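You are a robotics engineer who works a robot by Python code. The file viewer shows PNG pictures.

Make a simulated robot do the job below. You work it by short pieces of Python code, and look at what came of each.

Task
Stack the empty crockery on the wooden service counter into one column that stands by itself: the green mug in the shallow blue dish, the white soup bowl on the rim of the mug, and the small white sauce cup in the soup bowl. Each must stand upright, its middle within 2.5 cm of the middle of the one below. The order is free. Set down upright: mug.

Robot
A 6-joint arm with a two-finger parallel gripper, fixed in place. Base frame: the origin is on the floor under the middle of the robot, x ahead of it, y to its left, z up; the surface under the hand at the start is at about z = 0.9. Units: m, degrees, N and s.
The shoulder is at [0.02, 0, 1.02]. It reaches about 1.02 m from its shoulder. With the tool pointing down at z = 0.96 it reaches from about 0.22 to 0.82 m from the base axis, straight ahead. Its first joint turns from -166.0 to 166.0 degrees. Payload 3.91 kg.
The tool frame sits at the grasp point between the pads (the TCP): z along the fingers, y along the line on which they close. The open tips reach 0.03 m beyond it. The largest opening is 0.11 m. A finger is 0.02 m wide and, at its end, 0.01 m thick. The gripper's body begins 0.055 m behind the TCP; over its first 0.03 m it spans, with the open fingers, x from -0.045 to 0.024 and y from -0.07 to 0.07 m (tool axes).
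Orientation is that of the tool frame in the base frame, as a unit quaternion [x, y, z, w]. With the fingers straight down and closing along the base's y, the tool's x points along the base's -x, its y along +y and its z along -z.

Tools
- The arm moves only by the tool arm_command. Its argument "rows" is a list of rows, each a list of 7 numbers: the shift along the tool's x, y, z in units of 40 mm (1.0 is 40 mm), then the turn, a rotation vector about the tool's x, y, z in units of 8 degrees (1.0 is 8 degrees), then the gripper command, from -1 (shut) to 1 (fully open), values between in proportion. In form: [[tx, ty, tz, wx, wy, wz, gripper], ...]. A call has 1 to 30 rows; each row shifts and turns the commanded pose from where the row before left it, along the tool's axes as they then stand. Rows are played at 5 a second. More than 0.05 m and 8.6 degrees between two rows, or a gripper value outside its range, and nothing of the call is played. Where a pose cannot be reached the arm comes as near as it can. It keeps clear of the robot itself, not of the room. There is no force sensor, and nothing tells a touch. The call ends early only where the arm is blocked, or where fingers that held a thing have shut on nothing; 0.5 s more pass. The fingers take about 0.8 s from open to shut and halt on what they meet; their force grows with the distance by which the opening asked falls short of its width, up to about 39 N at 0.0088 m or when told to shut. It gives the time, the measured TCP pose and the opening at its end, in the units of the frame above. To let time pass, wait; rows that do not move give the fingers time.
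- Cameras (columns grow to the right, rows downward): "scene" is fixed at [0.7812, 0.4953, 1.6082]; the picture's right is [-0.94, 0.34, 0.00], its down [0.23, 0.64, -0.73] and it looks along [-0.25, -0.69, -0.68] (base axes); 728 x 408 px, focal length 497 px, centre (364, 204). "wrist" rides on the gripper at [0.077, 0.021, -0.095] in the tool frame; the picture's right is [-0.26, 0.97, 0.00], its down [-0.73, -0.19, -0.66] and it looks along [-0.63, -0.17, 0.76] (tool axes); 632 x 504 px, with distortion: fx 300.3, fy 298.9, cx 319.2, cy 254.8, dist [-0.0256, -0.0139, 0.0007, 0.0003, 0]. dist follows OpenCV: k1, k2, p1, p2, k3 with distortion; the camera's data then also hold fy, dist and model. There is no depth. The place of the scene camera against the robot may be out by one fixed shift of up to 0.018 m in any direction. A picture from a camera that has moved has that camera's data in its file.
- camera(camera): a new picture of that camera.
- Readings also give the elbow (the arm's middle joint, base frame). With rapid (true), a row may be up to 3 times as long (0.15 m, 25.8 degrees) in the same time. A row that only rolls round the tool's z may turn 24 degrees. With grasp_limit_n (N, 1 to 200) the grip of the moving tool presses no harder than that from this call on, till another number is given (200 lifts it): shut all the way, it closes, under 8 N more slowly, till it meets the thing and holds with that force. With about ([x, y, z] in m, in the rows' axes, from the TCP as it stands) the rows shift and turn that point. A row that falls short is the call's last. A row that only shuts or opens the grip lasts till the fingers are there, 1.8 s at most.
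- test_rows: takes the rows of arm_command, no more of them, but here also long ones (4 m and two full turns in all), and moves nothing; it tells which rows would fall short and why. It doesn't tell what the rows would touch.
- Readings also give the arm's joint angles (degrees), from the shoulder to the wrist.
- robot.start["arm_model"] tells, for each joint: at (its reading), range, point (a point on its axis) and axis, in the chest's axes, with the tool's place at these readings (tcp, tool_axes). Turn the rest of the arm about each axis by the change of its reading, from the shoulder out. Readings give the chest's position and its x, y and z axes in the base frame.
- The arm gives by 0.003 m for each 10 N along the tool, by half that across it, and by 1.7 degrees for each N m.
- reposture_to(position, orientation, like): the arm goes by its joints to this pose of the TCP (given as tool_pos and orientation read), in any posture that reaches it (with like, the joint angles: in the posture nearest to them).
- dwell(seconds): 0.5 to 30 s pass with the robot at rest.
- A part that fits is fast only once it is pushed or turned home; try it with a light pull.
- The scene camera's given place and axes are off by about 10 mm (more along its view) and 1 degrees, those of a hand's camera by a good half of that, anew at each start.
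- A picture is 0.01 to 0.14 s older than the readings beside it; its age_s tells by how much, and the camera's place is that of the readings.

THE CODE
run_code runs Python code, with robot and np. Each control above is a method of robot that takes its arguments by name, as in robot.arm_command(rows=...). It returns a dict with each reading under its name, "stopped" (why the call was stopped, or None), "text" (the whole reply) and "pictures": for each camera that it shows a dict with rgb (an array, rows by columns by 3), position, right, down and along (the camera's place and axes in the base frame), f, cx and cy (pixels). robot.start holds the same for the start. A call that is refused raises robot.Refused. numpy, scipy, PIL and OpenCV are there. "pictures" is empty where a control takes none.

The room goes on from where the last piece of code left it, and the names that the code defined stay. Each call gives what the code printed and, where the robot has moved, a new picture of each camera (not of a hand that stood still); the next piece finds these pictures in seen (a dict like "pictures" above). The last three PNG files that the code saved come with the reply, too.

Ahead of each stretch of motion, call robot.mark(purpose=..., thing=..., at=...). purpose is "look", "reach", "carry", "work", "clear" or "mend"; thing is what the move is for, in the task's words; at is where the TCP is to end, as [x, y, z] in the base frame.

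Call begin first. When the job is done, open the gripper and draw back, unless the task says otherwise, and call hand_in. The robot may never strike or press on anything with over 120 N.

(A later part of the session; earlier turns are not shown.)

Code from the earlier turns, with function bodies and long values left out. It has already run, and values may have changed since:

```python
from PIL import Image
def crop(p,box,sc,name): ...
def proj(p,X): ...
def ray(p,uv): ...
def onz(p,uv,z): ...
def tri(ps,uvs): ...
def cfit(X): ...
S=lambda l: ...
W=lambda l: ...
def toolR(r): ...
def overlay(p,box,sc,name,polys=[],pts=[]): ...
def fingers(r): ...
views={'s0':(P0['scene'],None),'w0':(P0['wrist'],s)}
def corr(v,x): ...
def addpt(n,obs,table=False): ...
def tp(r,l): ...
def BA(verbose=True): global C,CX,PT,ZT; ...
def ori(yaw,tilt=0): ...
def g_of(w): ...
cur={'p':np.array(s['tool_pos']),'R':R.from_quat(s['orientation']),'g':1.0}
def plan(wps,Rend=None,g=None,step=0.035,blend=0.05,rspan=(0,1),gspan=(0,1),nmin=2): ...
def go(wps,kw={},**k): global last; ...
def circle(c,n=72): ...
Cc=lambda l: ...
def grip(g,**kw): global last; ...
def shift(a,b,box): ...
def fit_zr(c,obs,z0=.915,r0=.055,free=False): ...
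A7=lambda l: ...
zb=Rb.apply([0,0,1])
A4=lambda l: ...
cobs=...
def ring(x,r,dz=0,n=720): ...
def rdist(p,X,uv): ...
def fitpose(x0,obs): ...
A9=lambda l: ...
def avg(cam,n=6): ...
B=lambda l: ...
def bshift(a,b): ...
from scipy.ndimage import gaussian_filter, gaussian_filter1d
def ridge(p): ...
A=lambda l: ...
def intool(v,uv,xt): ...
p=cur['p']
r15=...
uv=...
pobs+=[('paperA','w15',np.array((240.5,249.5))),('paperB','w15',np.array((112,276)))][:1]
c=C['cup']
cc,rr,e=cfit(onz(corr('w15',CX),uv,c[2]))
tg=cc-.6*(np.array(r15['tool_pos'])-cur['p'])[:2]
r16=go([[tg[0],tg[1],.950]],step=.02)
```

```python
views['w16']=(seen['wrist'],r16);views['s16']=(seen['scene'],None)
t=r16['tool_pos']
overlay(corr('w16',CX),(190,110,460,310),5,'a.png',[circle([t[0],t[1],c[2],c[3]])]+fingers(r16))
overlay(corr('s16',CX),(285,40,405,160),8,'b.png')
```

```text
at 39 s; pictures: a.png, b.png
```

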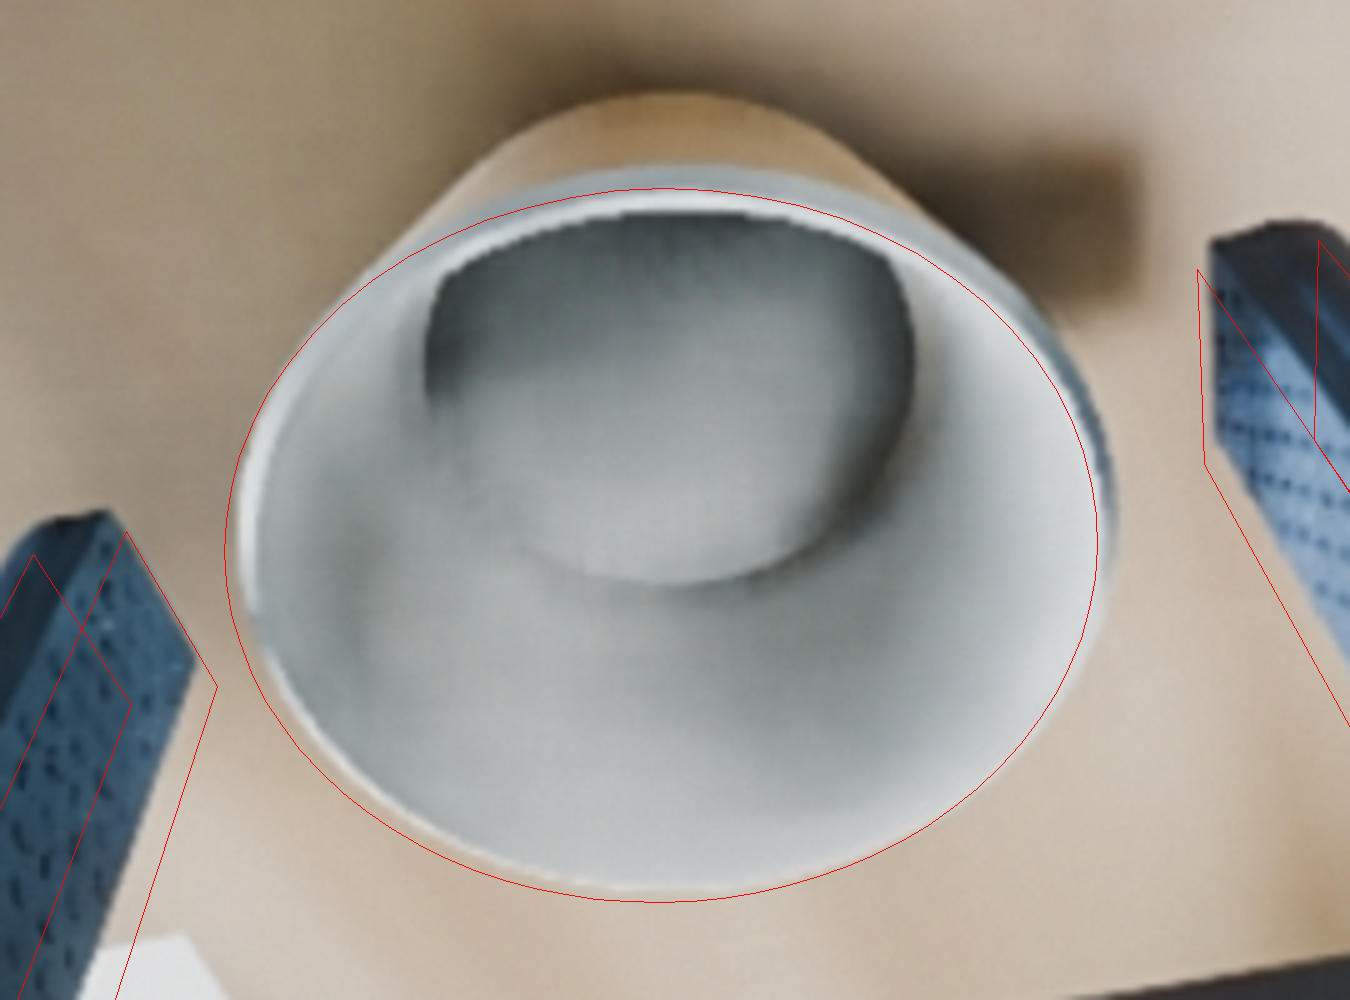

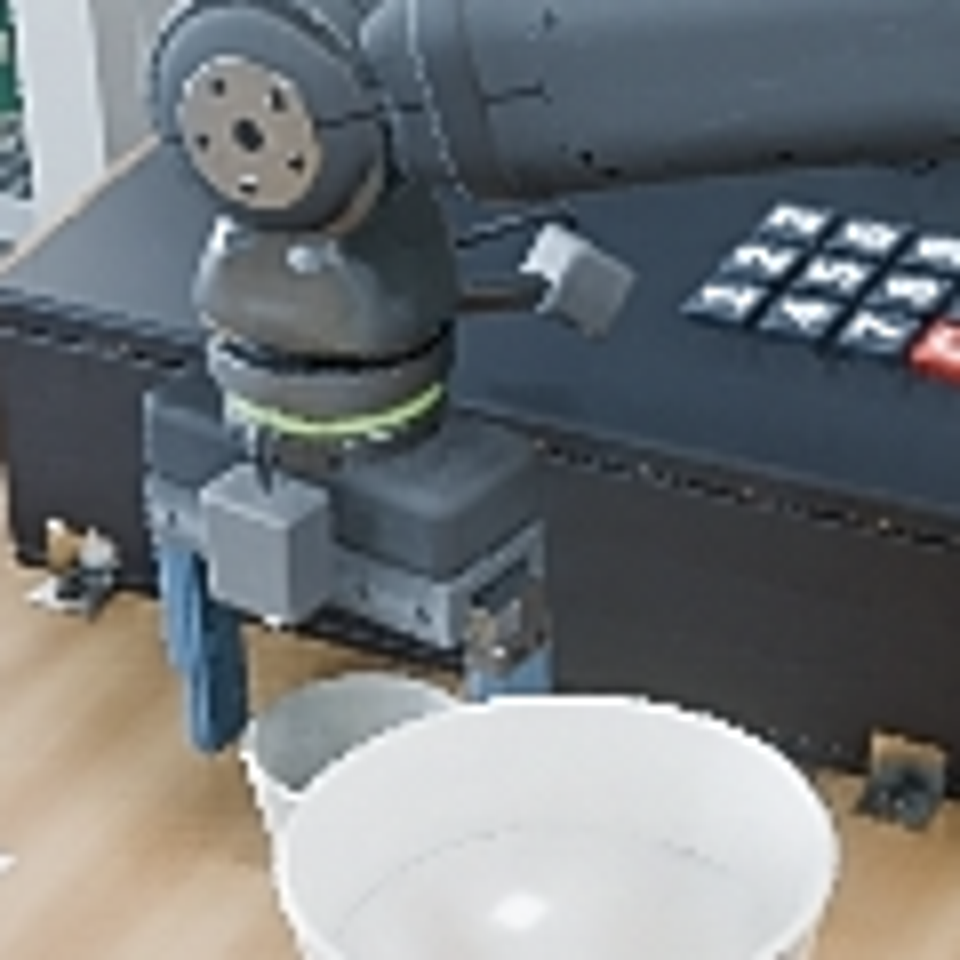

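```python
r17=grip(g_of(.062),grasp_limit_n=12)
```

```text
grip None 41.3 [0.5224, -0.4869, 0.9507] 0.0706 [ 0.11  0.03 -0.02]
at 41 s; pictures: scene, wrist
```

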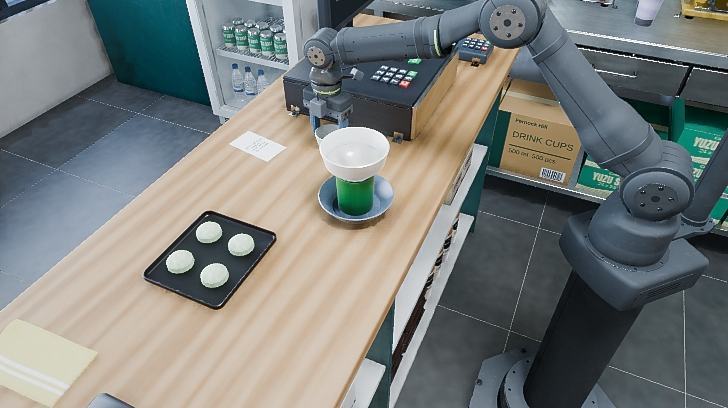

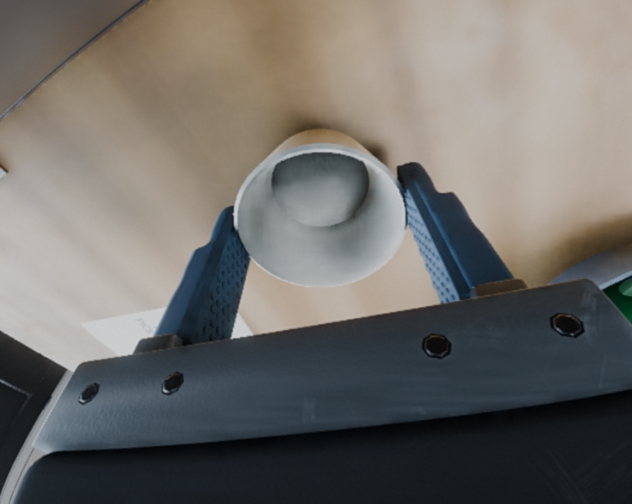

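```python
views['w17']=(seen['wrist'],r17)
robot.mark(purpose='carry',thing='small white sauce cup',at=[.538,-.2572,1.058])
p=cur['p']
r18=go([[p[0],p[1],1.142],[.5365,-.2582,1.142],[.5365,-.2582,1.112]],step=.028,blend=.07)
```

```text
20 rows; stopped: None t 45.8 [0.5378, -0.2578, 1.1127] err [0.0013 0.0004 0.0007] rot [ 0.11  0.03 -0.02] w 0.0706
at 46 s; pictures: scene, wrist
```

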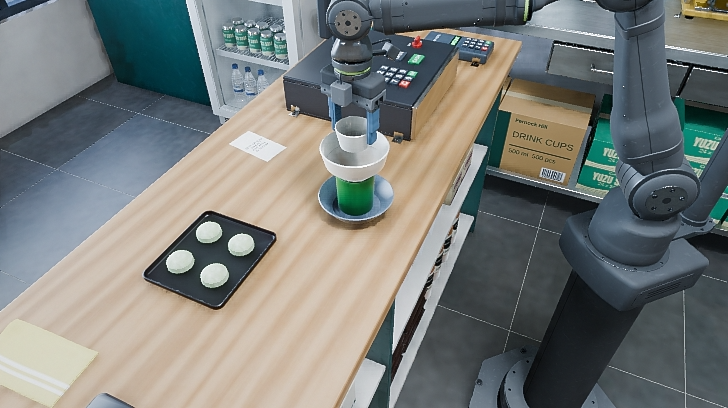

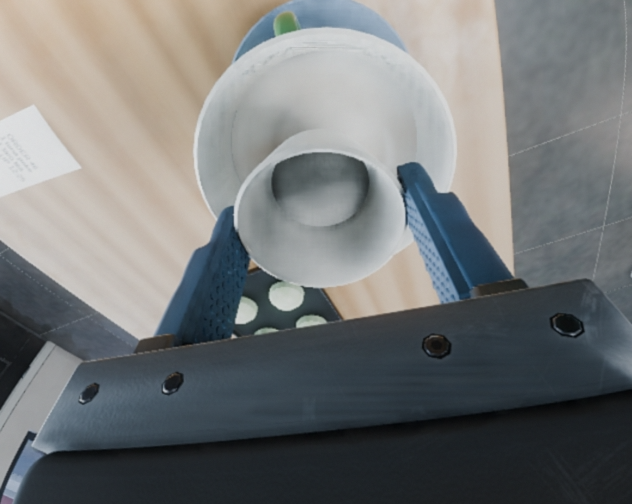

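```python
views['w18']=(seen['wrist'],r18);views['s18']=(seen['scene'],None)
t=r18['tool_pos']
overlay(corr('w18',CX),(180,10,470,300),4,'a.png',[circle([t[0],t[1],t[2]-.012,c[3]]),circle([t[0],t[1],1.058,.0683])])
def enh(v,box,sc,name):
    g=gaussian_filter(views[v][0]['rgb'].astype(float).mean(2),1.0);h=g-gaussian_filter(g,5)
    Image.fromarray(np.clip(128+h*35,0,255).astype(np.uint8)).crop(box).resize(((box[2]-box[0])*sc,(box[3]-box[1])*sc),Image.BICUBIC).save(name)
enh('w8',(100,50,350,280),4,'b.png');enh('w18',(180,10,470,300),4,'c.png')
```

```text
at 46 s; pictures: a.png, b.png, c.png
```

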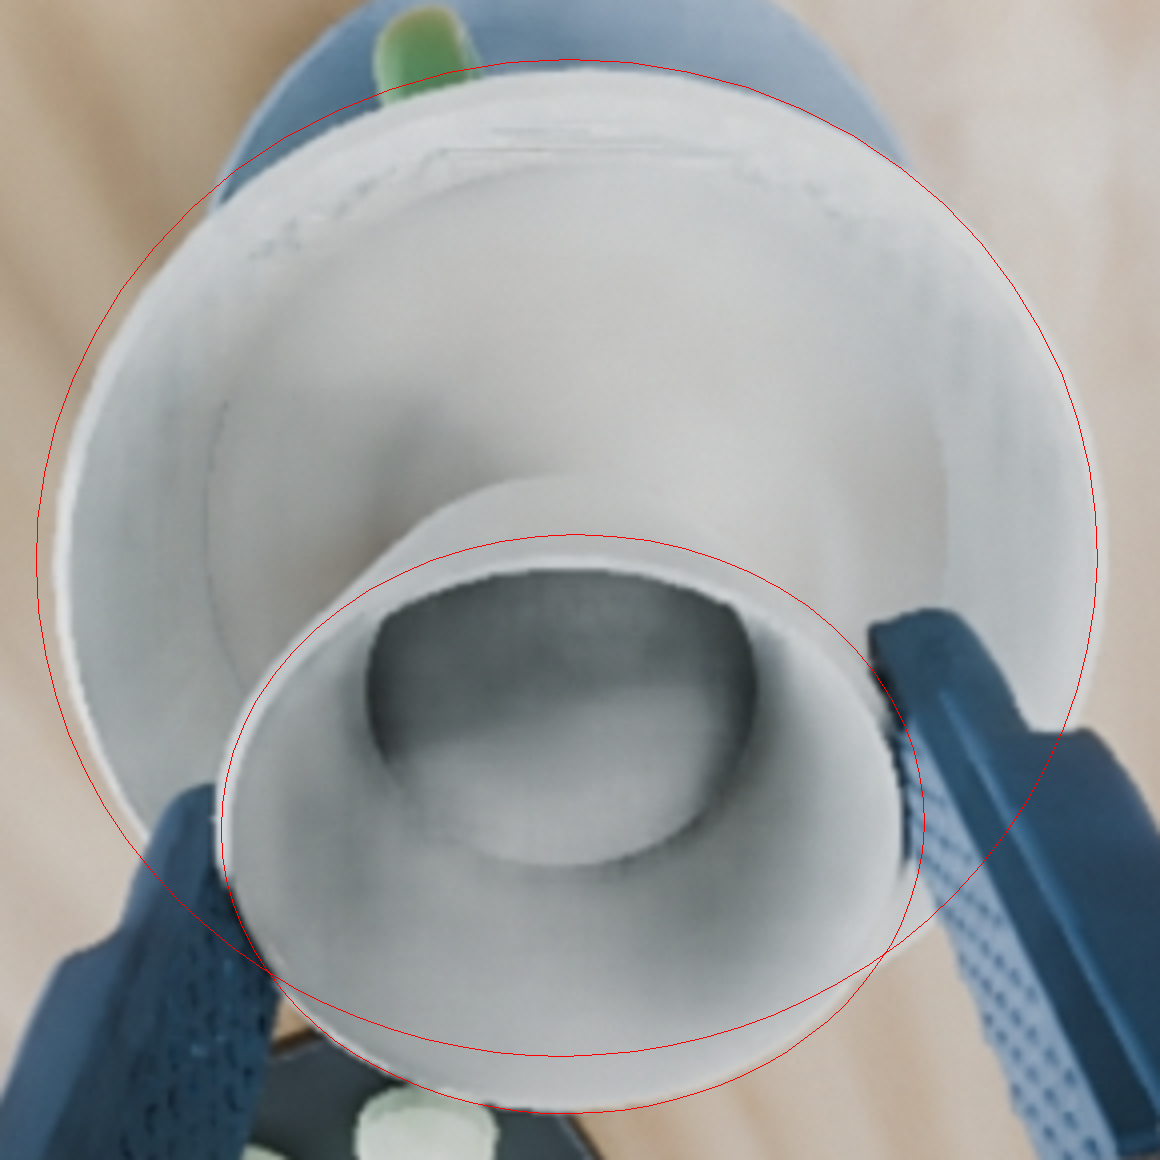

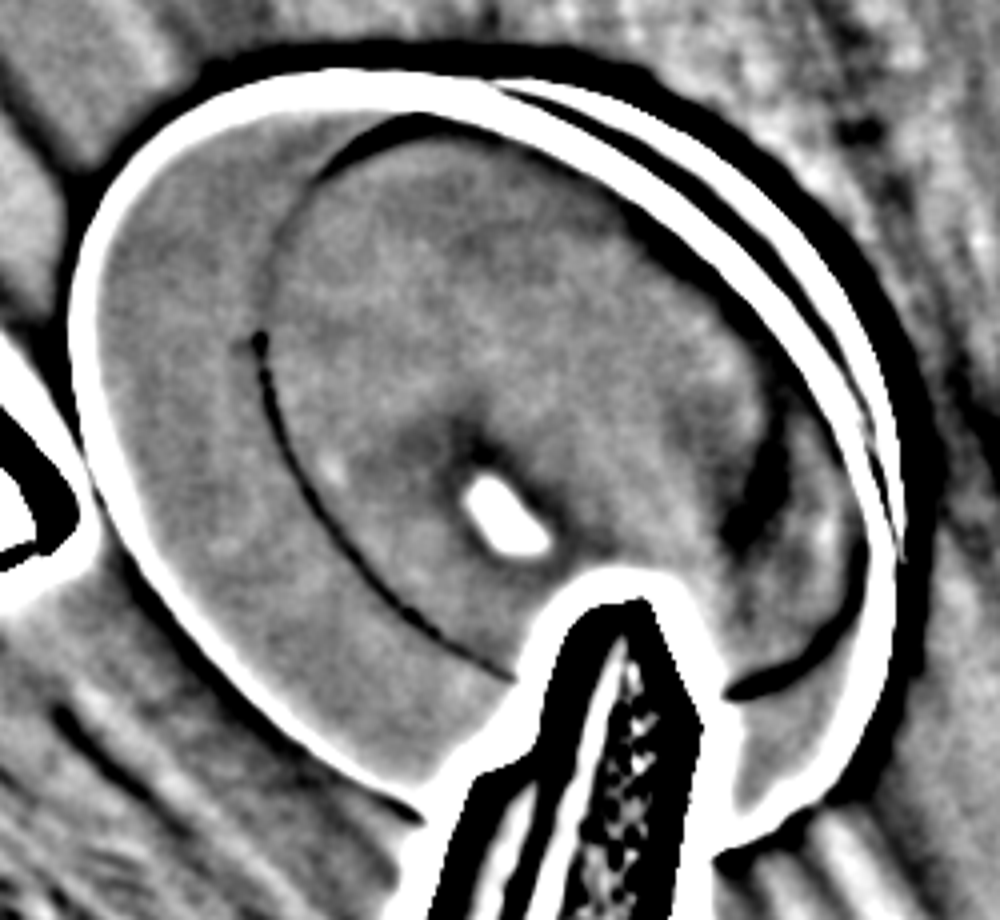

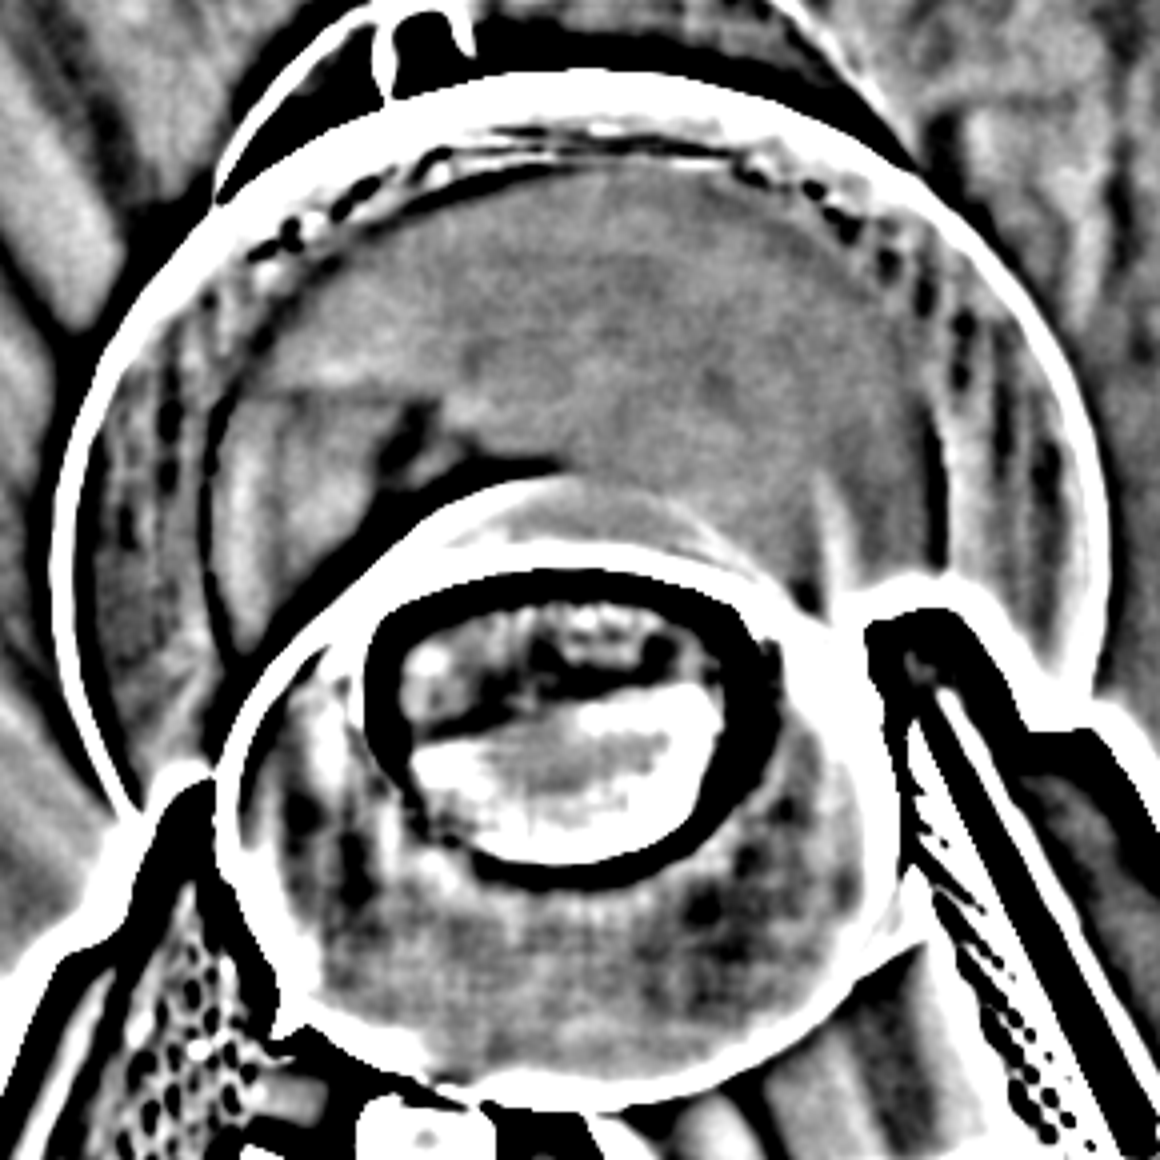

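```python
def snap(i,r):
    views[f'w{i}']=(robot.camera(camera='wrist')['pictures']['wrist'],r);views[f's{i}']=(robot.camera(camera='scene')['pictures']['scene'],None)
def cupedge(v):
    g=gaussian_filter(views[v][0]['rgb'].astype(float).mean(2),.8);ys=[]
    for x in range(312,332):
        d=-np.gradient(g[140:175,x]);i=np.argmax(d[1:-1])+1;ys.append(140+i+.5*(d[i-1]-d[i+1])/(d[i-1]-2*d[i]+d[i+1]))
    return round(float(np.mean(ys)),2)
r19=go([[.5359,-.2562,1.095],[.5359,-.2562,1.059]],step=.012,blend=.01)
snap(19,r19);print([cupedge(v) for v in('w17','w18','w19')],r19['joint angles'])
t=r19['tool_pos']
overlay(corr('w19',CX),(110,0,530,340),3,'a.png',[circle([t[0],t[1],1.058,.0683])])
overlay(corr('s19',CX),(305,110,405,225),9,'b.png')
```

```text
6 rows; stopped: None t 47.5 [0.5365, -0.2546, 1.0604] err [0.0006 0.0016 0.0014] rot [ 0.11  0.03 -0.02] w 0.0706
[151.92, 151.87, 151.89] [26.3, 31.8, 0.0, 72.5, -0.1, 75.7, -61.3]
at 47 s; pictures: scene, wrist, a.png, b.png
```

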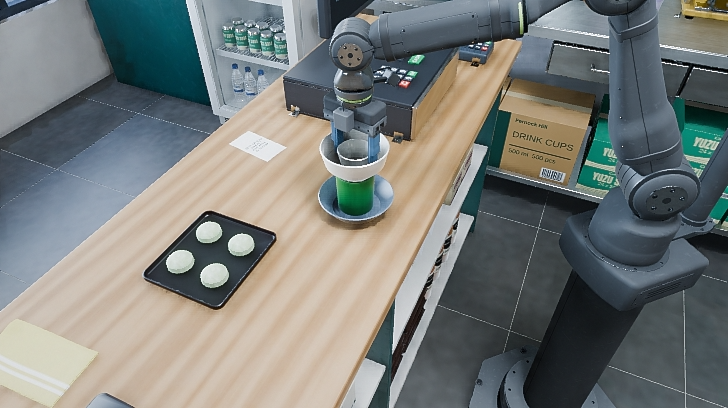

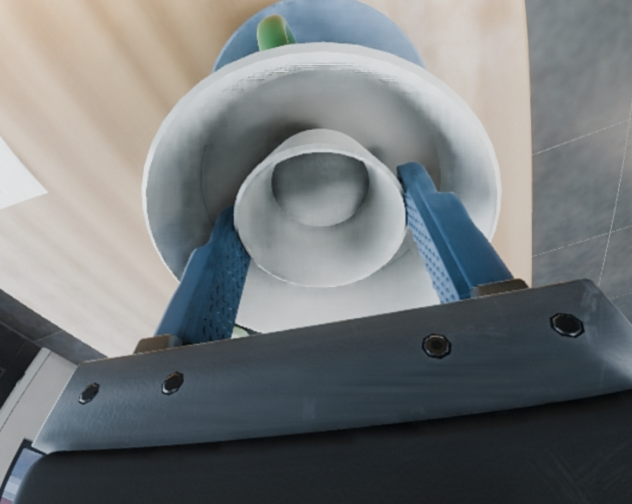

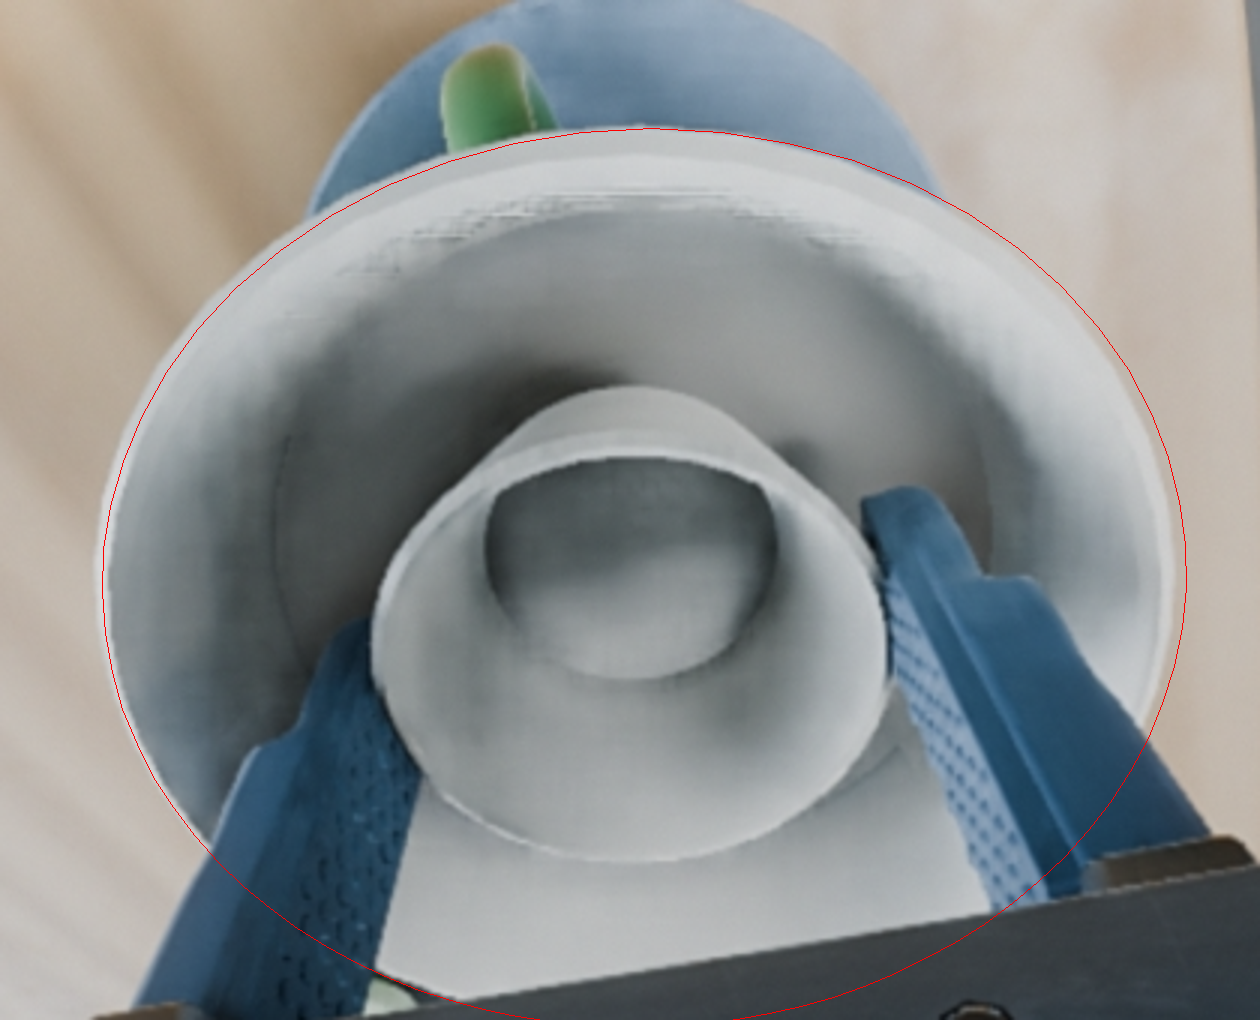

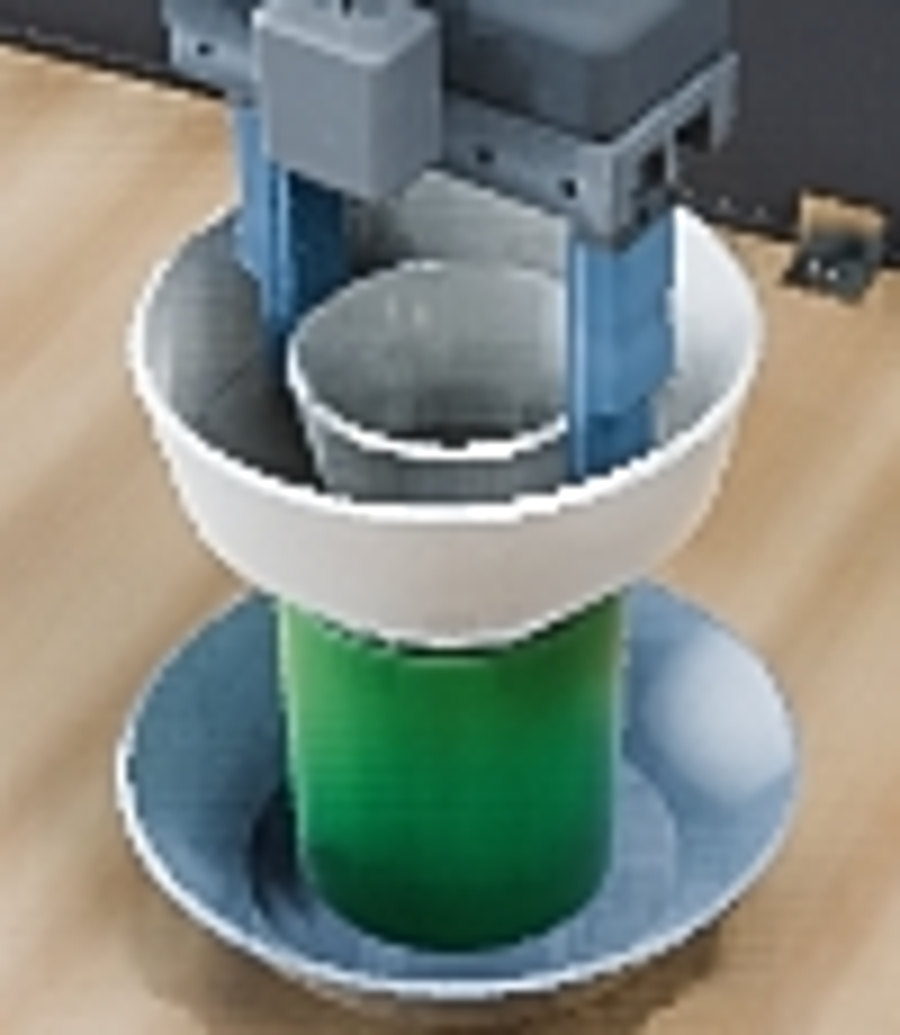

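```python
def rimy(v):
    g=gaussian_filter(views[v][0]['rgb'].astype(float)[...,0],.8);ys=[]
    for x in range(310,345):
        d=np.gradient(g[34:56,x]);i=np.argmax(d[1:-1])+1;ys.append(34+i+.5*(d[i-1]-d[i+1])/(d[i-1]-2*d[i]+d[i+1]))
    return round(float(np.mean(ys)),2)
r20=go([cur['p']+[0,0,-.005]],nmin=2)
snap(20,r20);print([cupedge(v) for v in('w19','w20')],[rimy(v) for v in('w19','w20')],r20['joint angles'])
t=r19['tool_pos']
print('expected rim shift for 5 mm',[proj(corr('w19',CX),circle([t[0],t[1],z,.0683]))[:,1].min().round(2) for z in(1.058,1.063)])
print('hand shift in scene',shift(views['s19'][0],views['s20'][0],(335,100,380,125)),proj(corr('s19',CX),[[t[0],t[1],1.13],[t[0],t[1],1.125]]))
overlay(corr('w20',CX),(110,0,530,340),3,'a.png')
```

```text
2 rows; stopped: None t 48.2 [0.5372, -0.2555, 1.0544] err [0.0013 0.0007 0.0004] rot [ 0.    0.   -0.02] w 0.0706
[151.89, 151.89] [42.07, 39.49] [26.3, 32.2, 0.0, 72.7, -0.1, 75.1, -61.3]
expected rim shift for 5 mm [np.float64(42.86), np.float64(44.94)]
hand shift in scene (array([-0.64,  3.06], dtype=float32), 0.981) [[354.29093095 114.16674952]
 [354.35115715 116.4845466 ]]
at 48 s; pictures: scene, wrist, a.png
```

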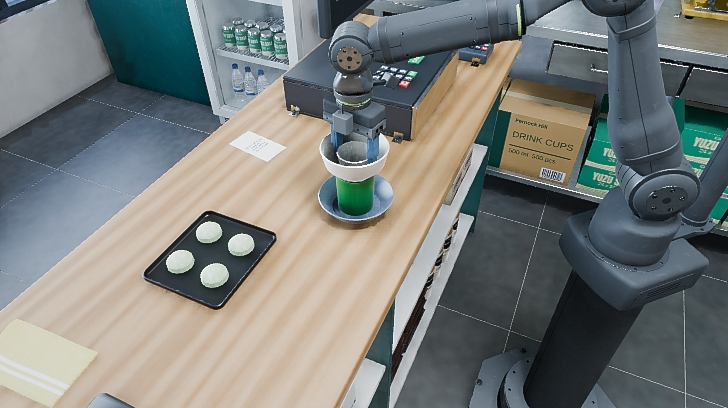

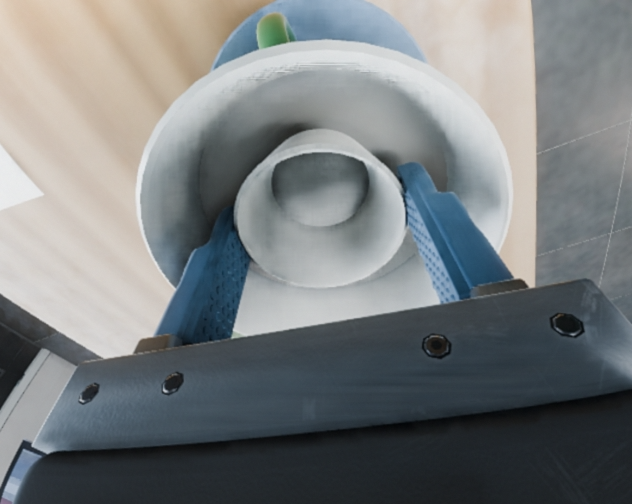

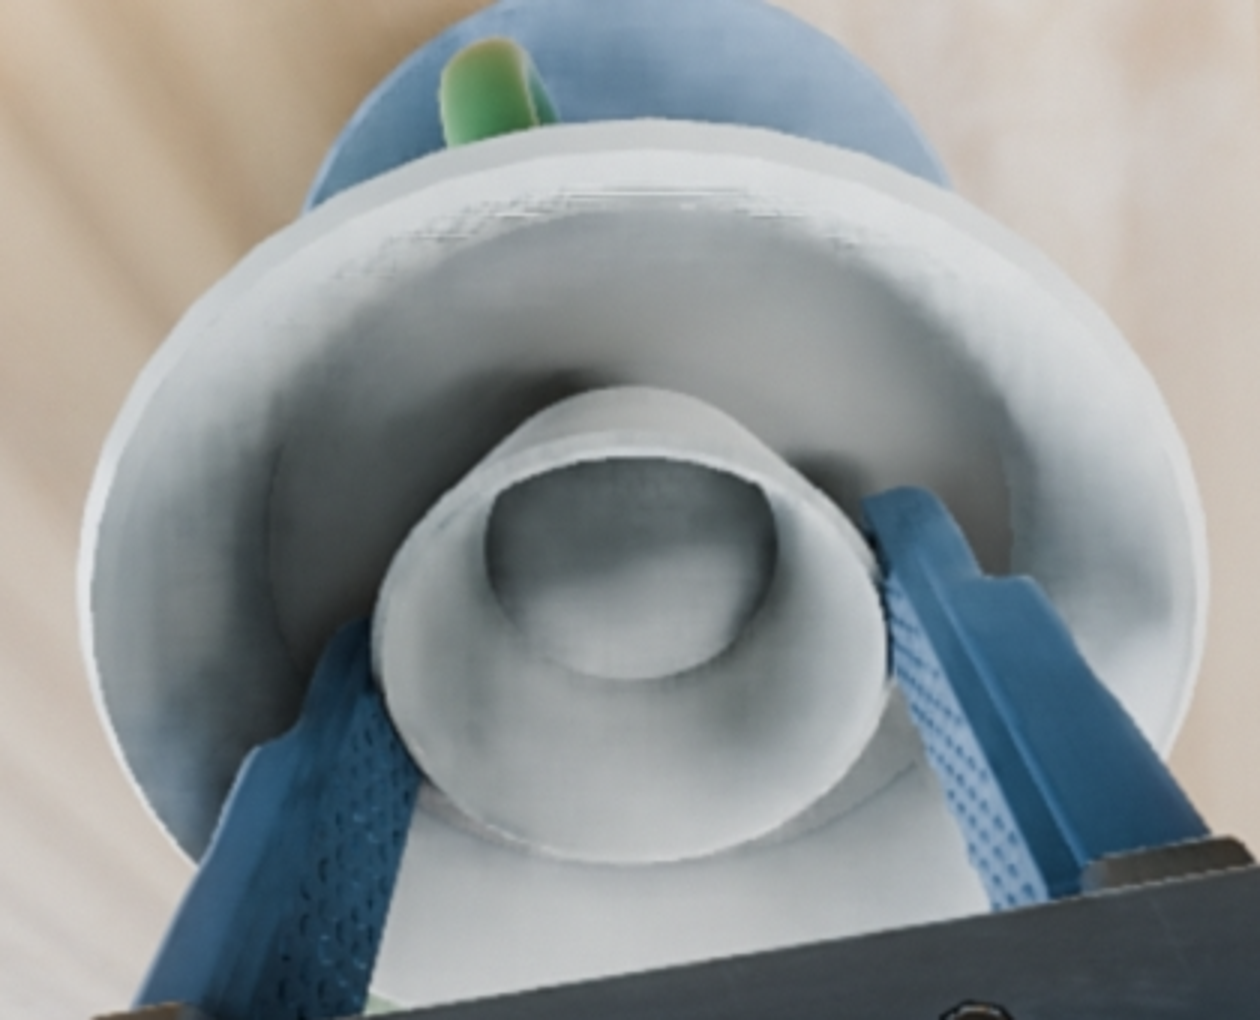

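```python
r21=go([cur['p']+[0,0,-.0022]],nmin=1)
snap(21,r21);print([cupedge(v) for v in('w20','w21')],[rimy(v) for v in('w20','w21')],r21['joint angles'])
print('hand shift in scene',shift(views['s20'][0],views['s21'][0],(335,100,380,125)),'bowl',shift(views['s19'][0],views['s21'][0],(322,168,385,190)))
```

```text
1 rows; stopped: None t 48.7 [0.5375, -0.2561, 1.0539] err [0.0016 0.0001 0.0021] rot [ 0.    0.   -0.02] w 0.0706
[151.89, 151.89] [39.49, 39.98] [26.3, 32.2, 0.0, 72.9, -0.1, 74.9, -61.3]
hand shift in scene (array([0.09, 0.66], dtype=float32), 0.976) bowl (array([0.04, 0.01], dtype=float32), 0.999)
at 49 s; pictures: scene, wrist
```

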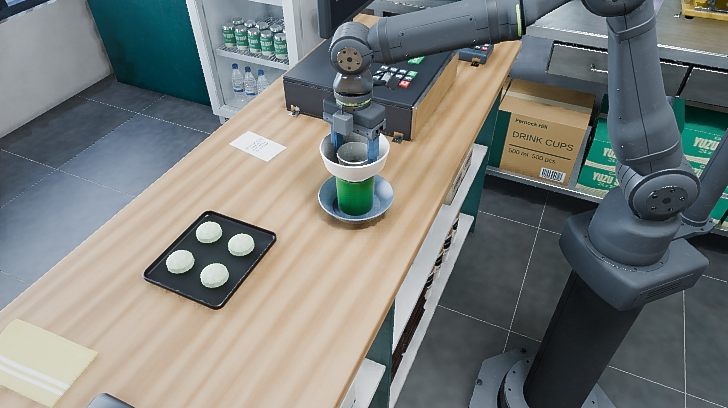

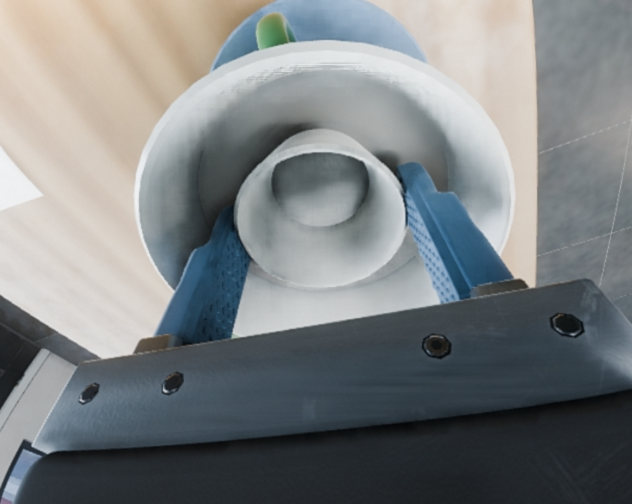

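```python
robot.mark(purpose='clear',thing='small white sauce cup',at=[.49,-.235,1.2])
r22=grip(g_of(.0785))
snap(22,r22);print([cupedge(v) for v in('w21','w22')],'bowl',shift(views['s19'][0],views['s22'][0],(322,168,385,190)))
overlay(corr('w22',CX),(110,0,530,340),3,'a.png')
```

```text
grip None 49.5 [0.5368, -0.2559, 1.0515] 0.0788 [ 0.    0.   -0.02]
[151.89, 153.86] bowl (array([-0.05,  0.01], dtype=float32), 1.0)
at 50 s; pictures: scene, wrist, a.png
```

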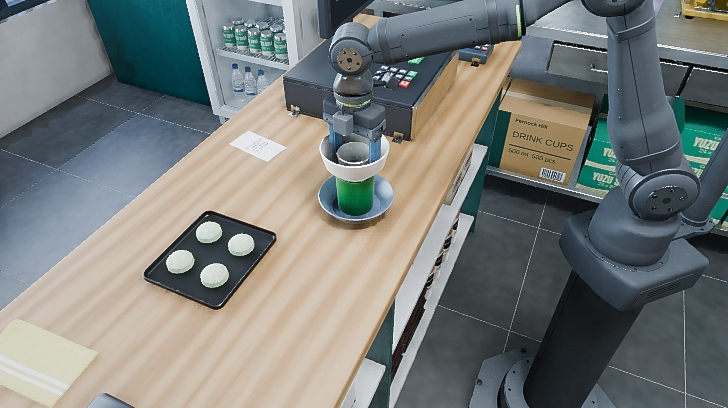

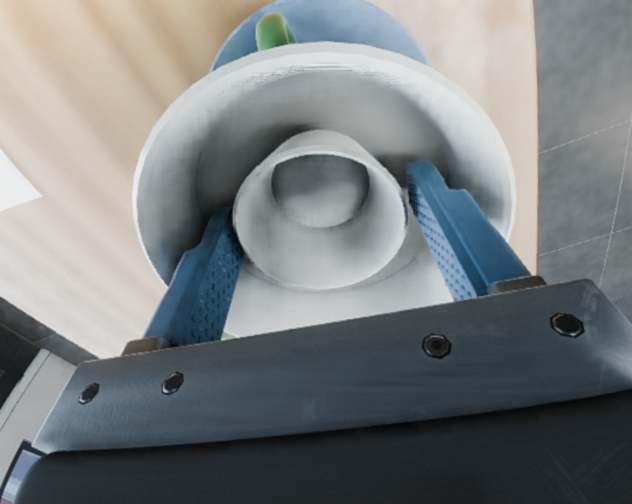

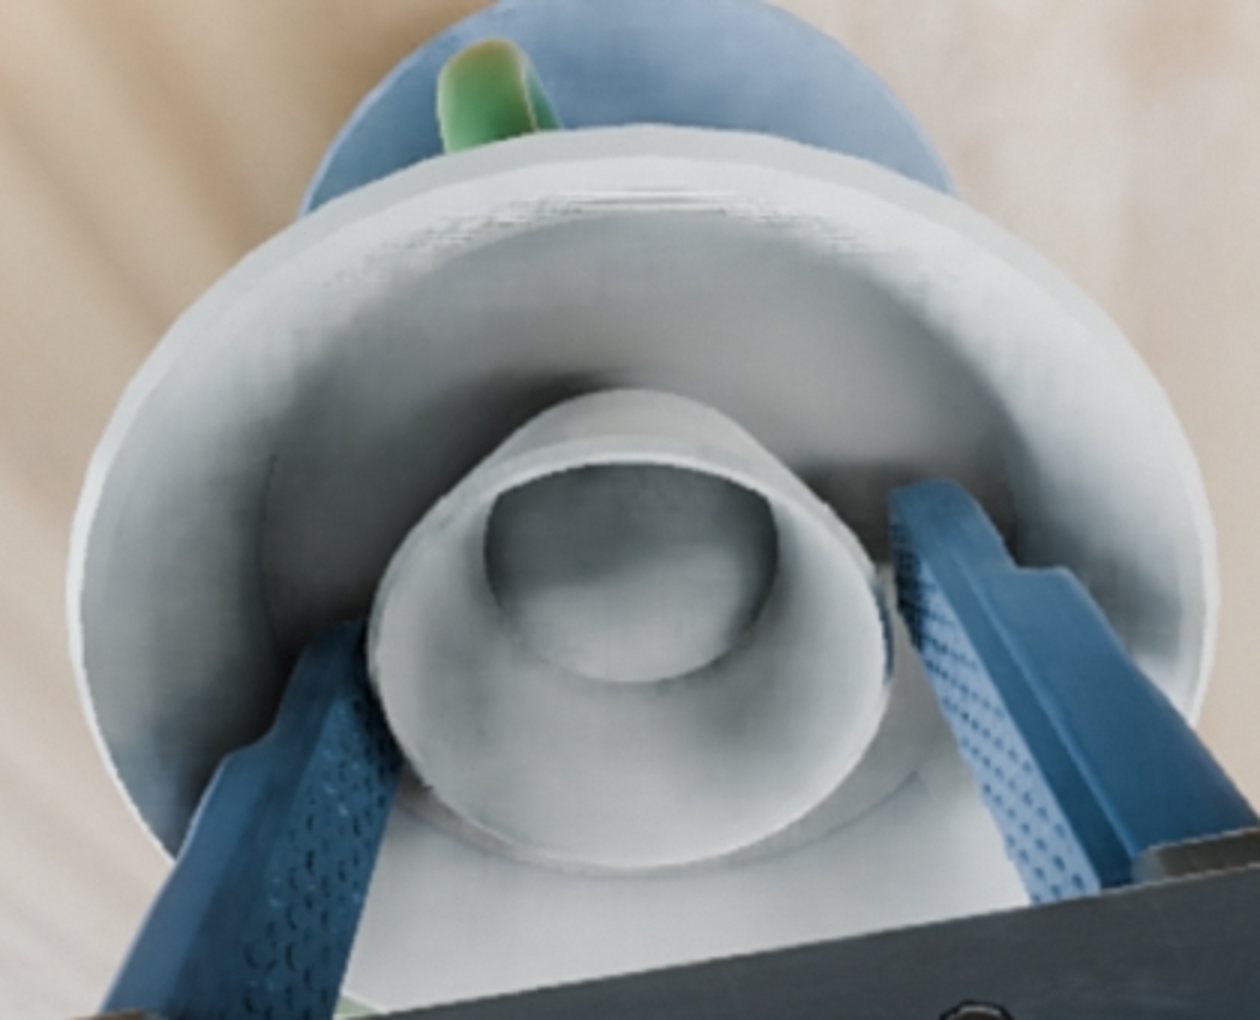

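```python
p=cur['p']
robot.mark(purpose='clear',thing='small white sauce cup',at=[.48,-.25,1.22])
r23=go([[p[0],p[1],1.16],[.48,-.25,1.22]],g=1,gspan=(.35,.9),step=.022,blend=.04)
```

```text
12 rows; stopped: None t 52.3 [0.4812, -0.248, 1.2216] err [0.0012 0.002  0.0016] rot [ 0.25 -0.04 -0.02] w 0.1099
at 52 s; pictures: scene, wrist
```

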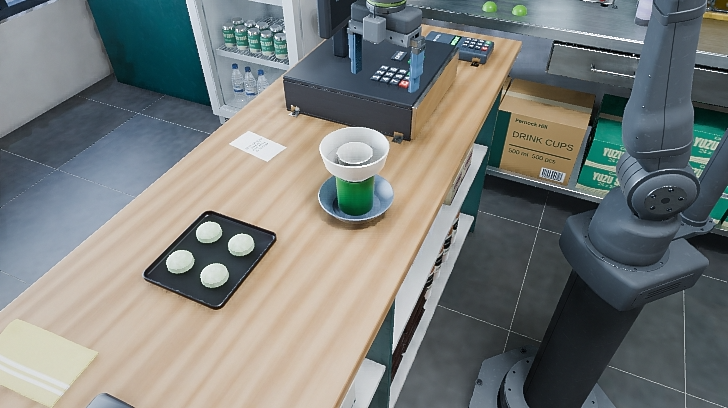

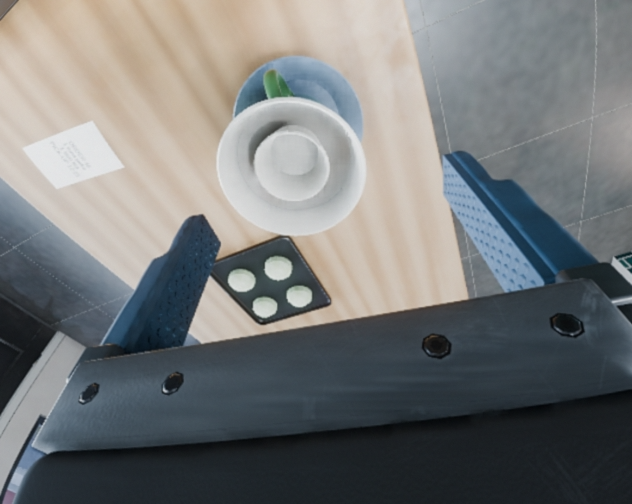

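```python
views['w23']=(seen['wrist'],r23);views['s23']=(seen['scene'],None)
r24=robot.dwell(seconds=2);snap(24,r24)
print('drift',shift(views['w23'][0],views['w24'][0],(210,50,375,240)),shift(views['s23'][0],views['s24'][0],(315,122,398,226)),shift(views['s15'][0],views['s24'][0],(322,168,385,190)))
ax=[.5365,-.2555]
L=[circle([*ax,z,r]) for z,r in[(.932,.0797),(.998,.04),(1.058,.0683),(1.042,.0366)]]
overlay(corr('w24',CX),(200,45,385,245),5,'a.png',[L[0],L[2],L[3]])
overlay(corr('s24',CX),(305,115,405,230),9,'b.png',L)
d=np.abs(views['s24'][0]['rgb'].astype(int)-views['s0'][0]['rgb']).max(2)
Image.fromarray(np.clip(d*3,0,255).astype(np.uint8)).save('c.png')
```

```text
drift (array([0.02, 0.02], dtype=float32), 1.0) (array([-0.,  0.], dtype=float32), 1.0) (array([-0.02,  0.02], dtype=float32), 0.995)
at 54 s; pictures: scene, wrist, a.png, b.png, c.png
```

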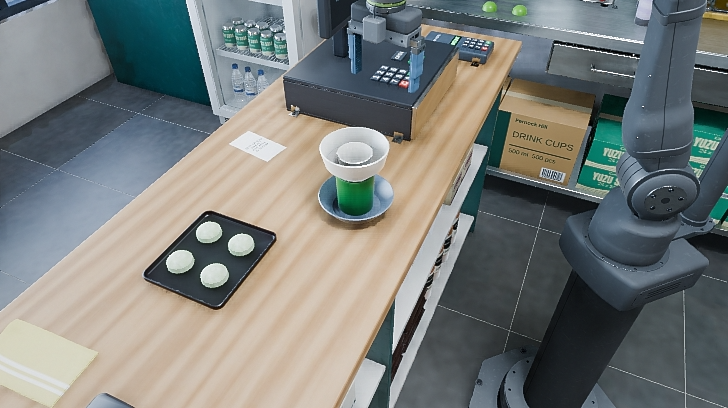

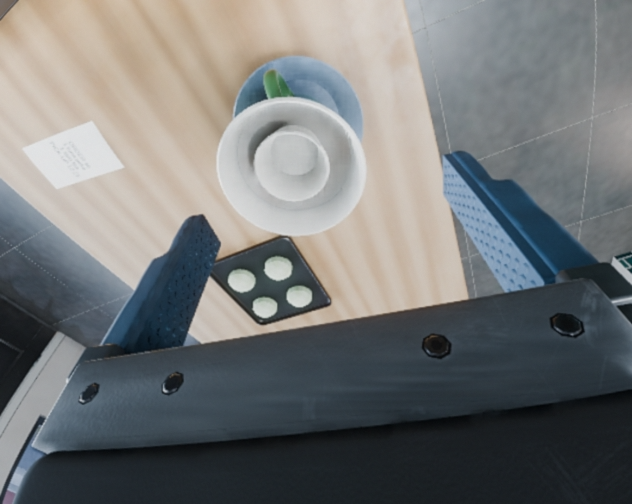

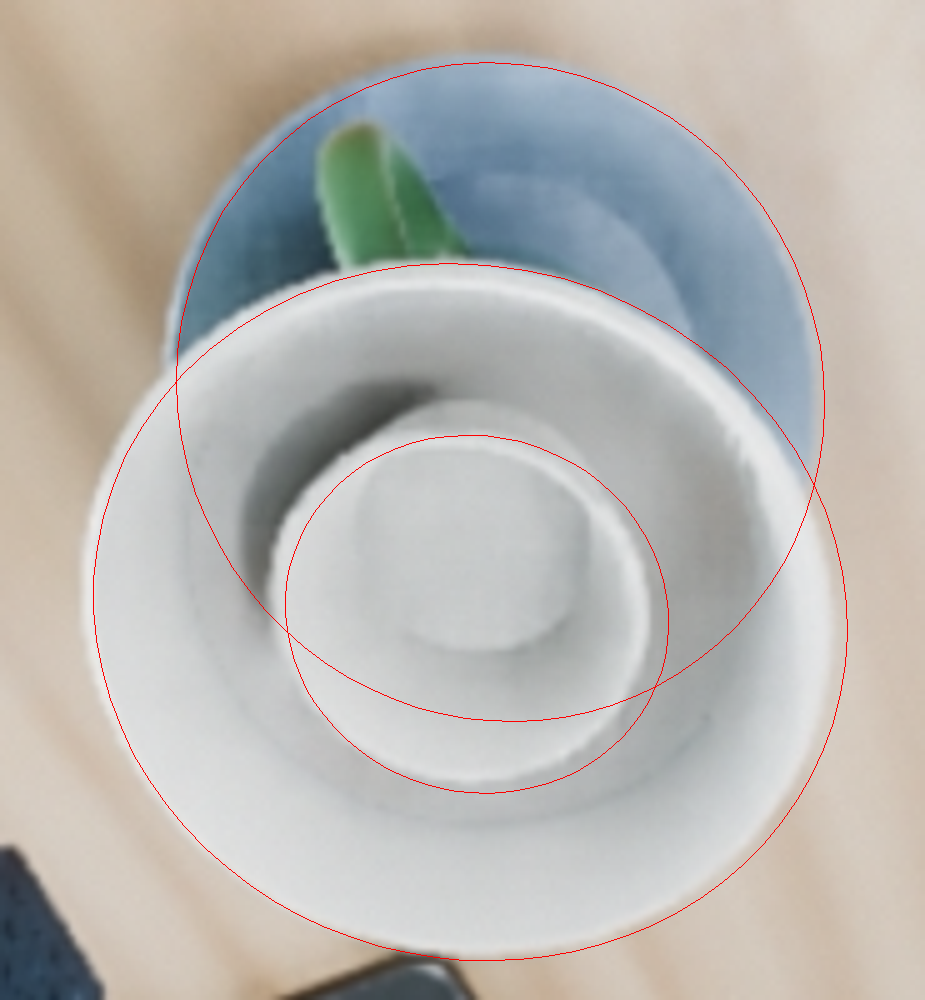

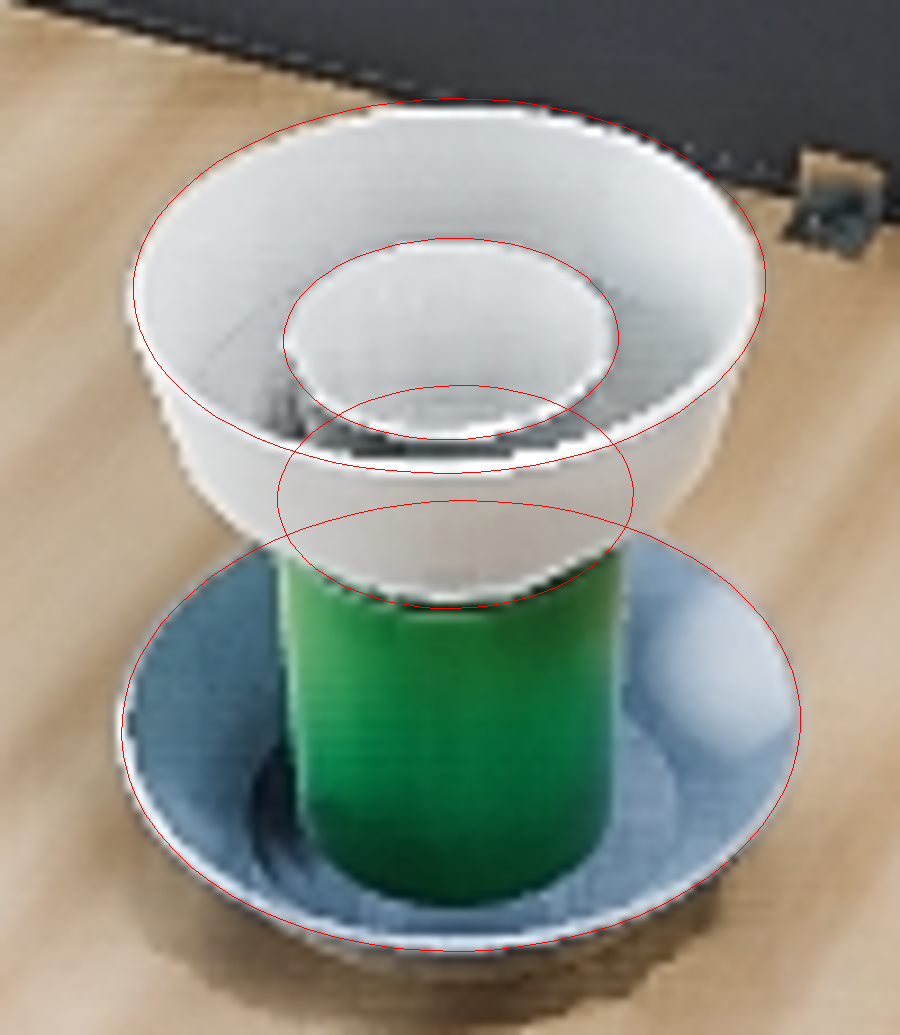

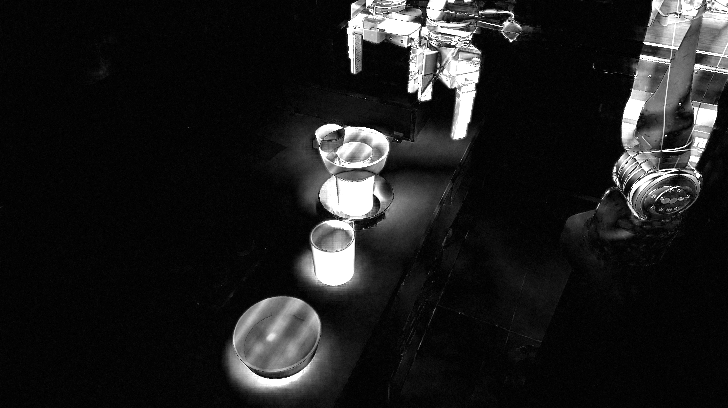

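Request:
hand_in()

```text
Handed in.
```

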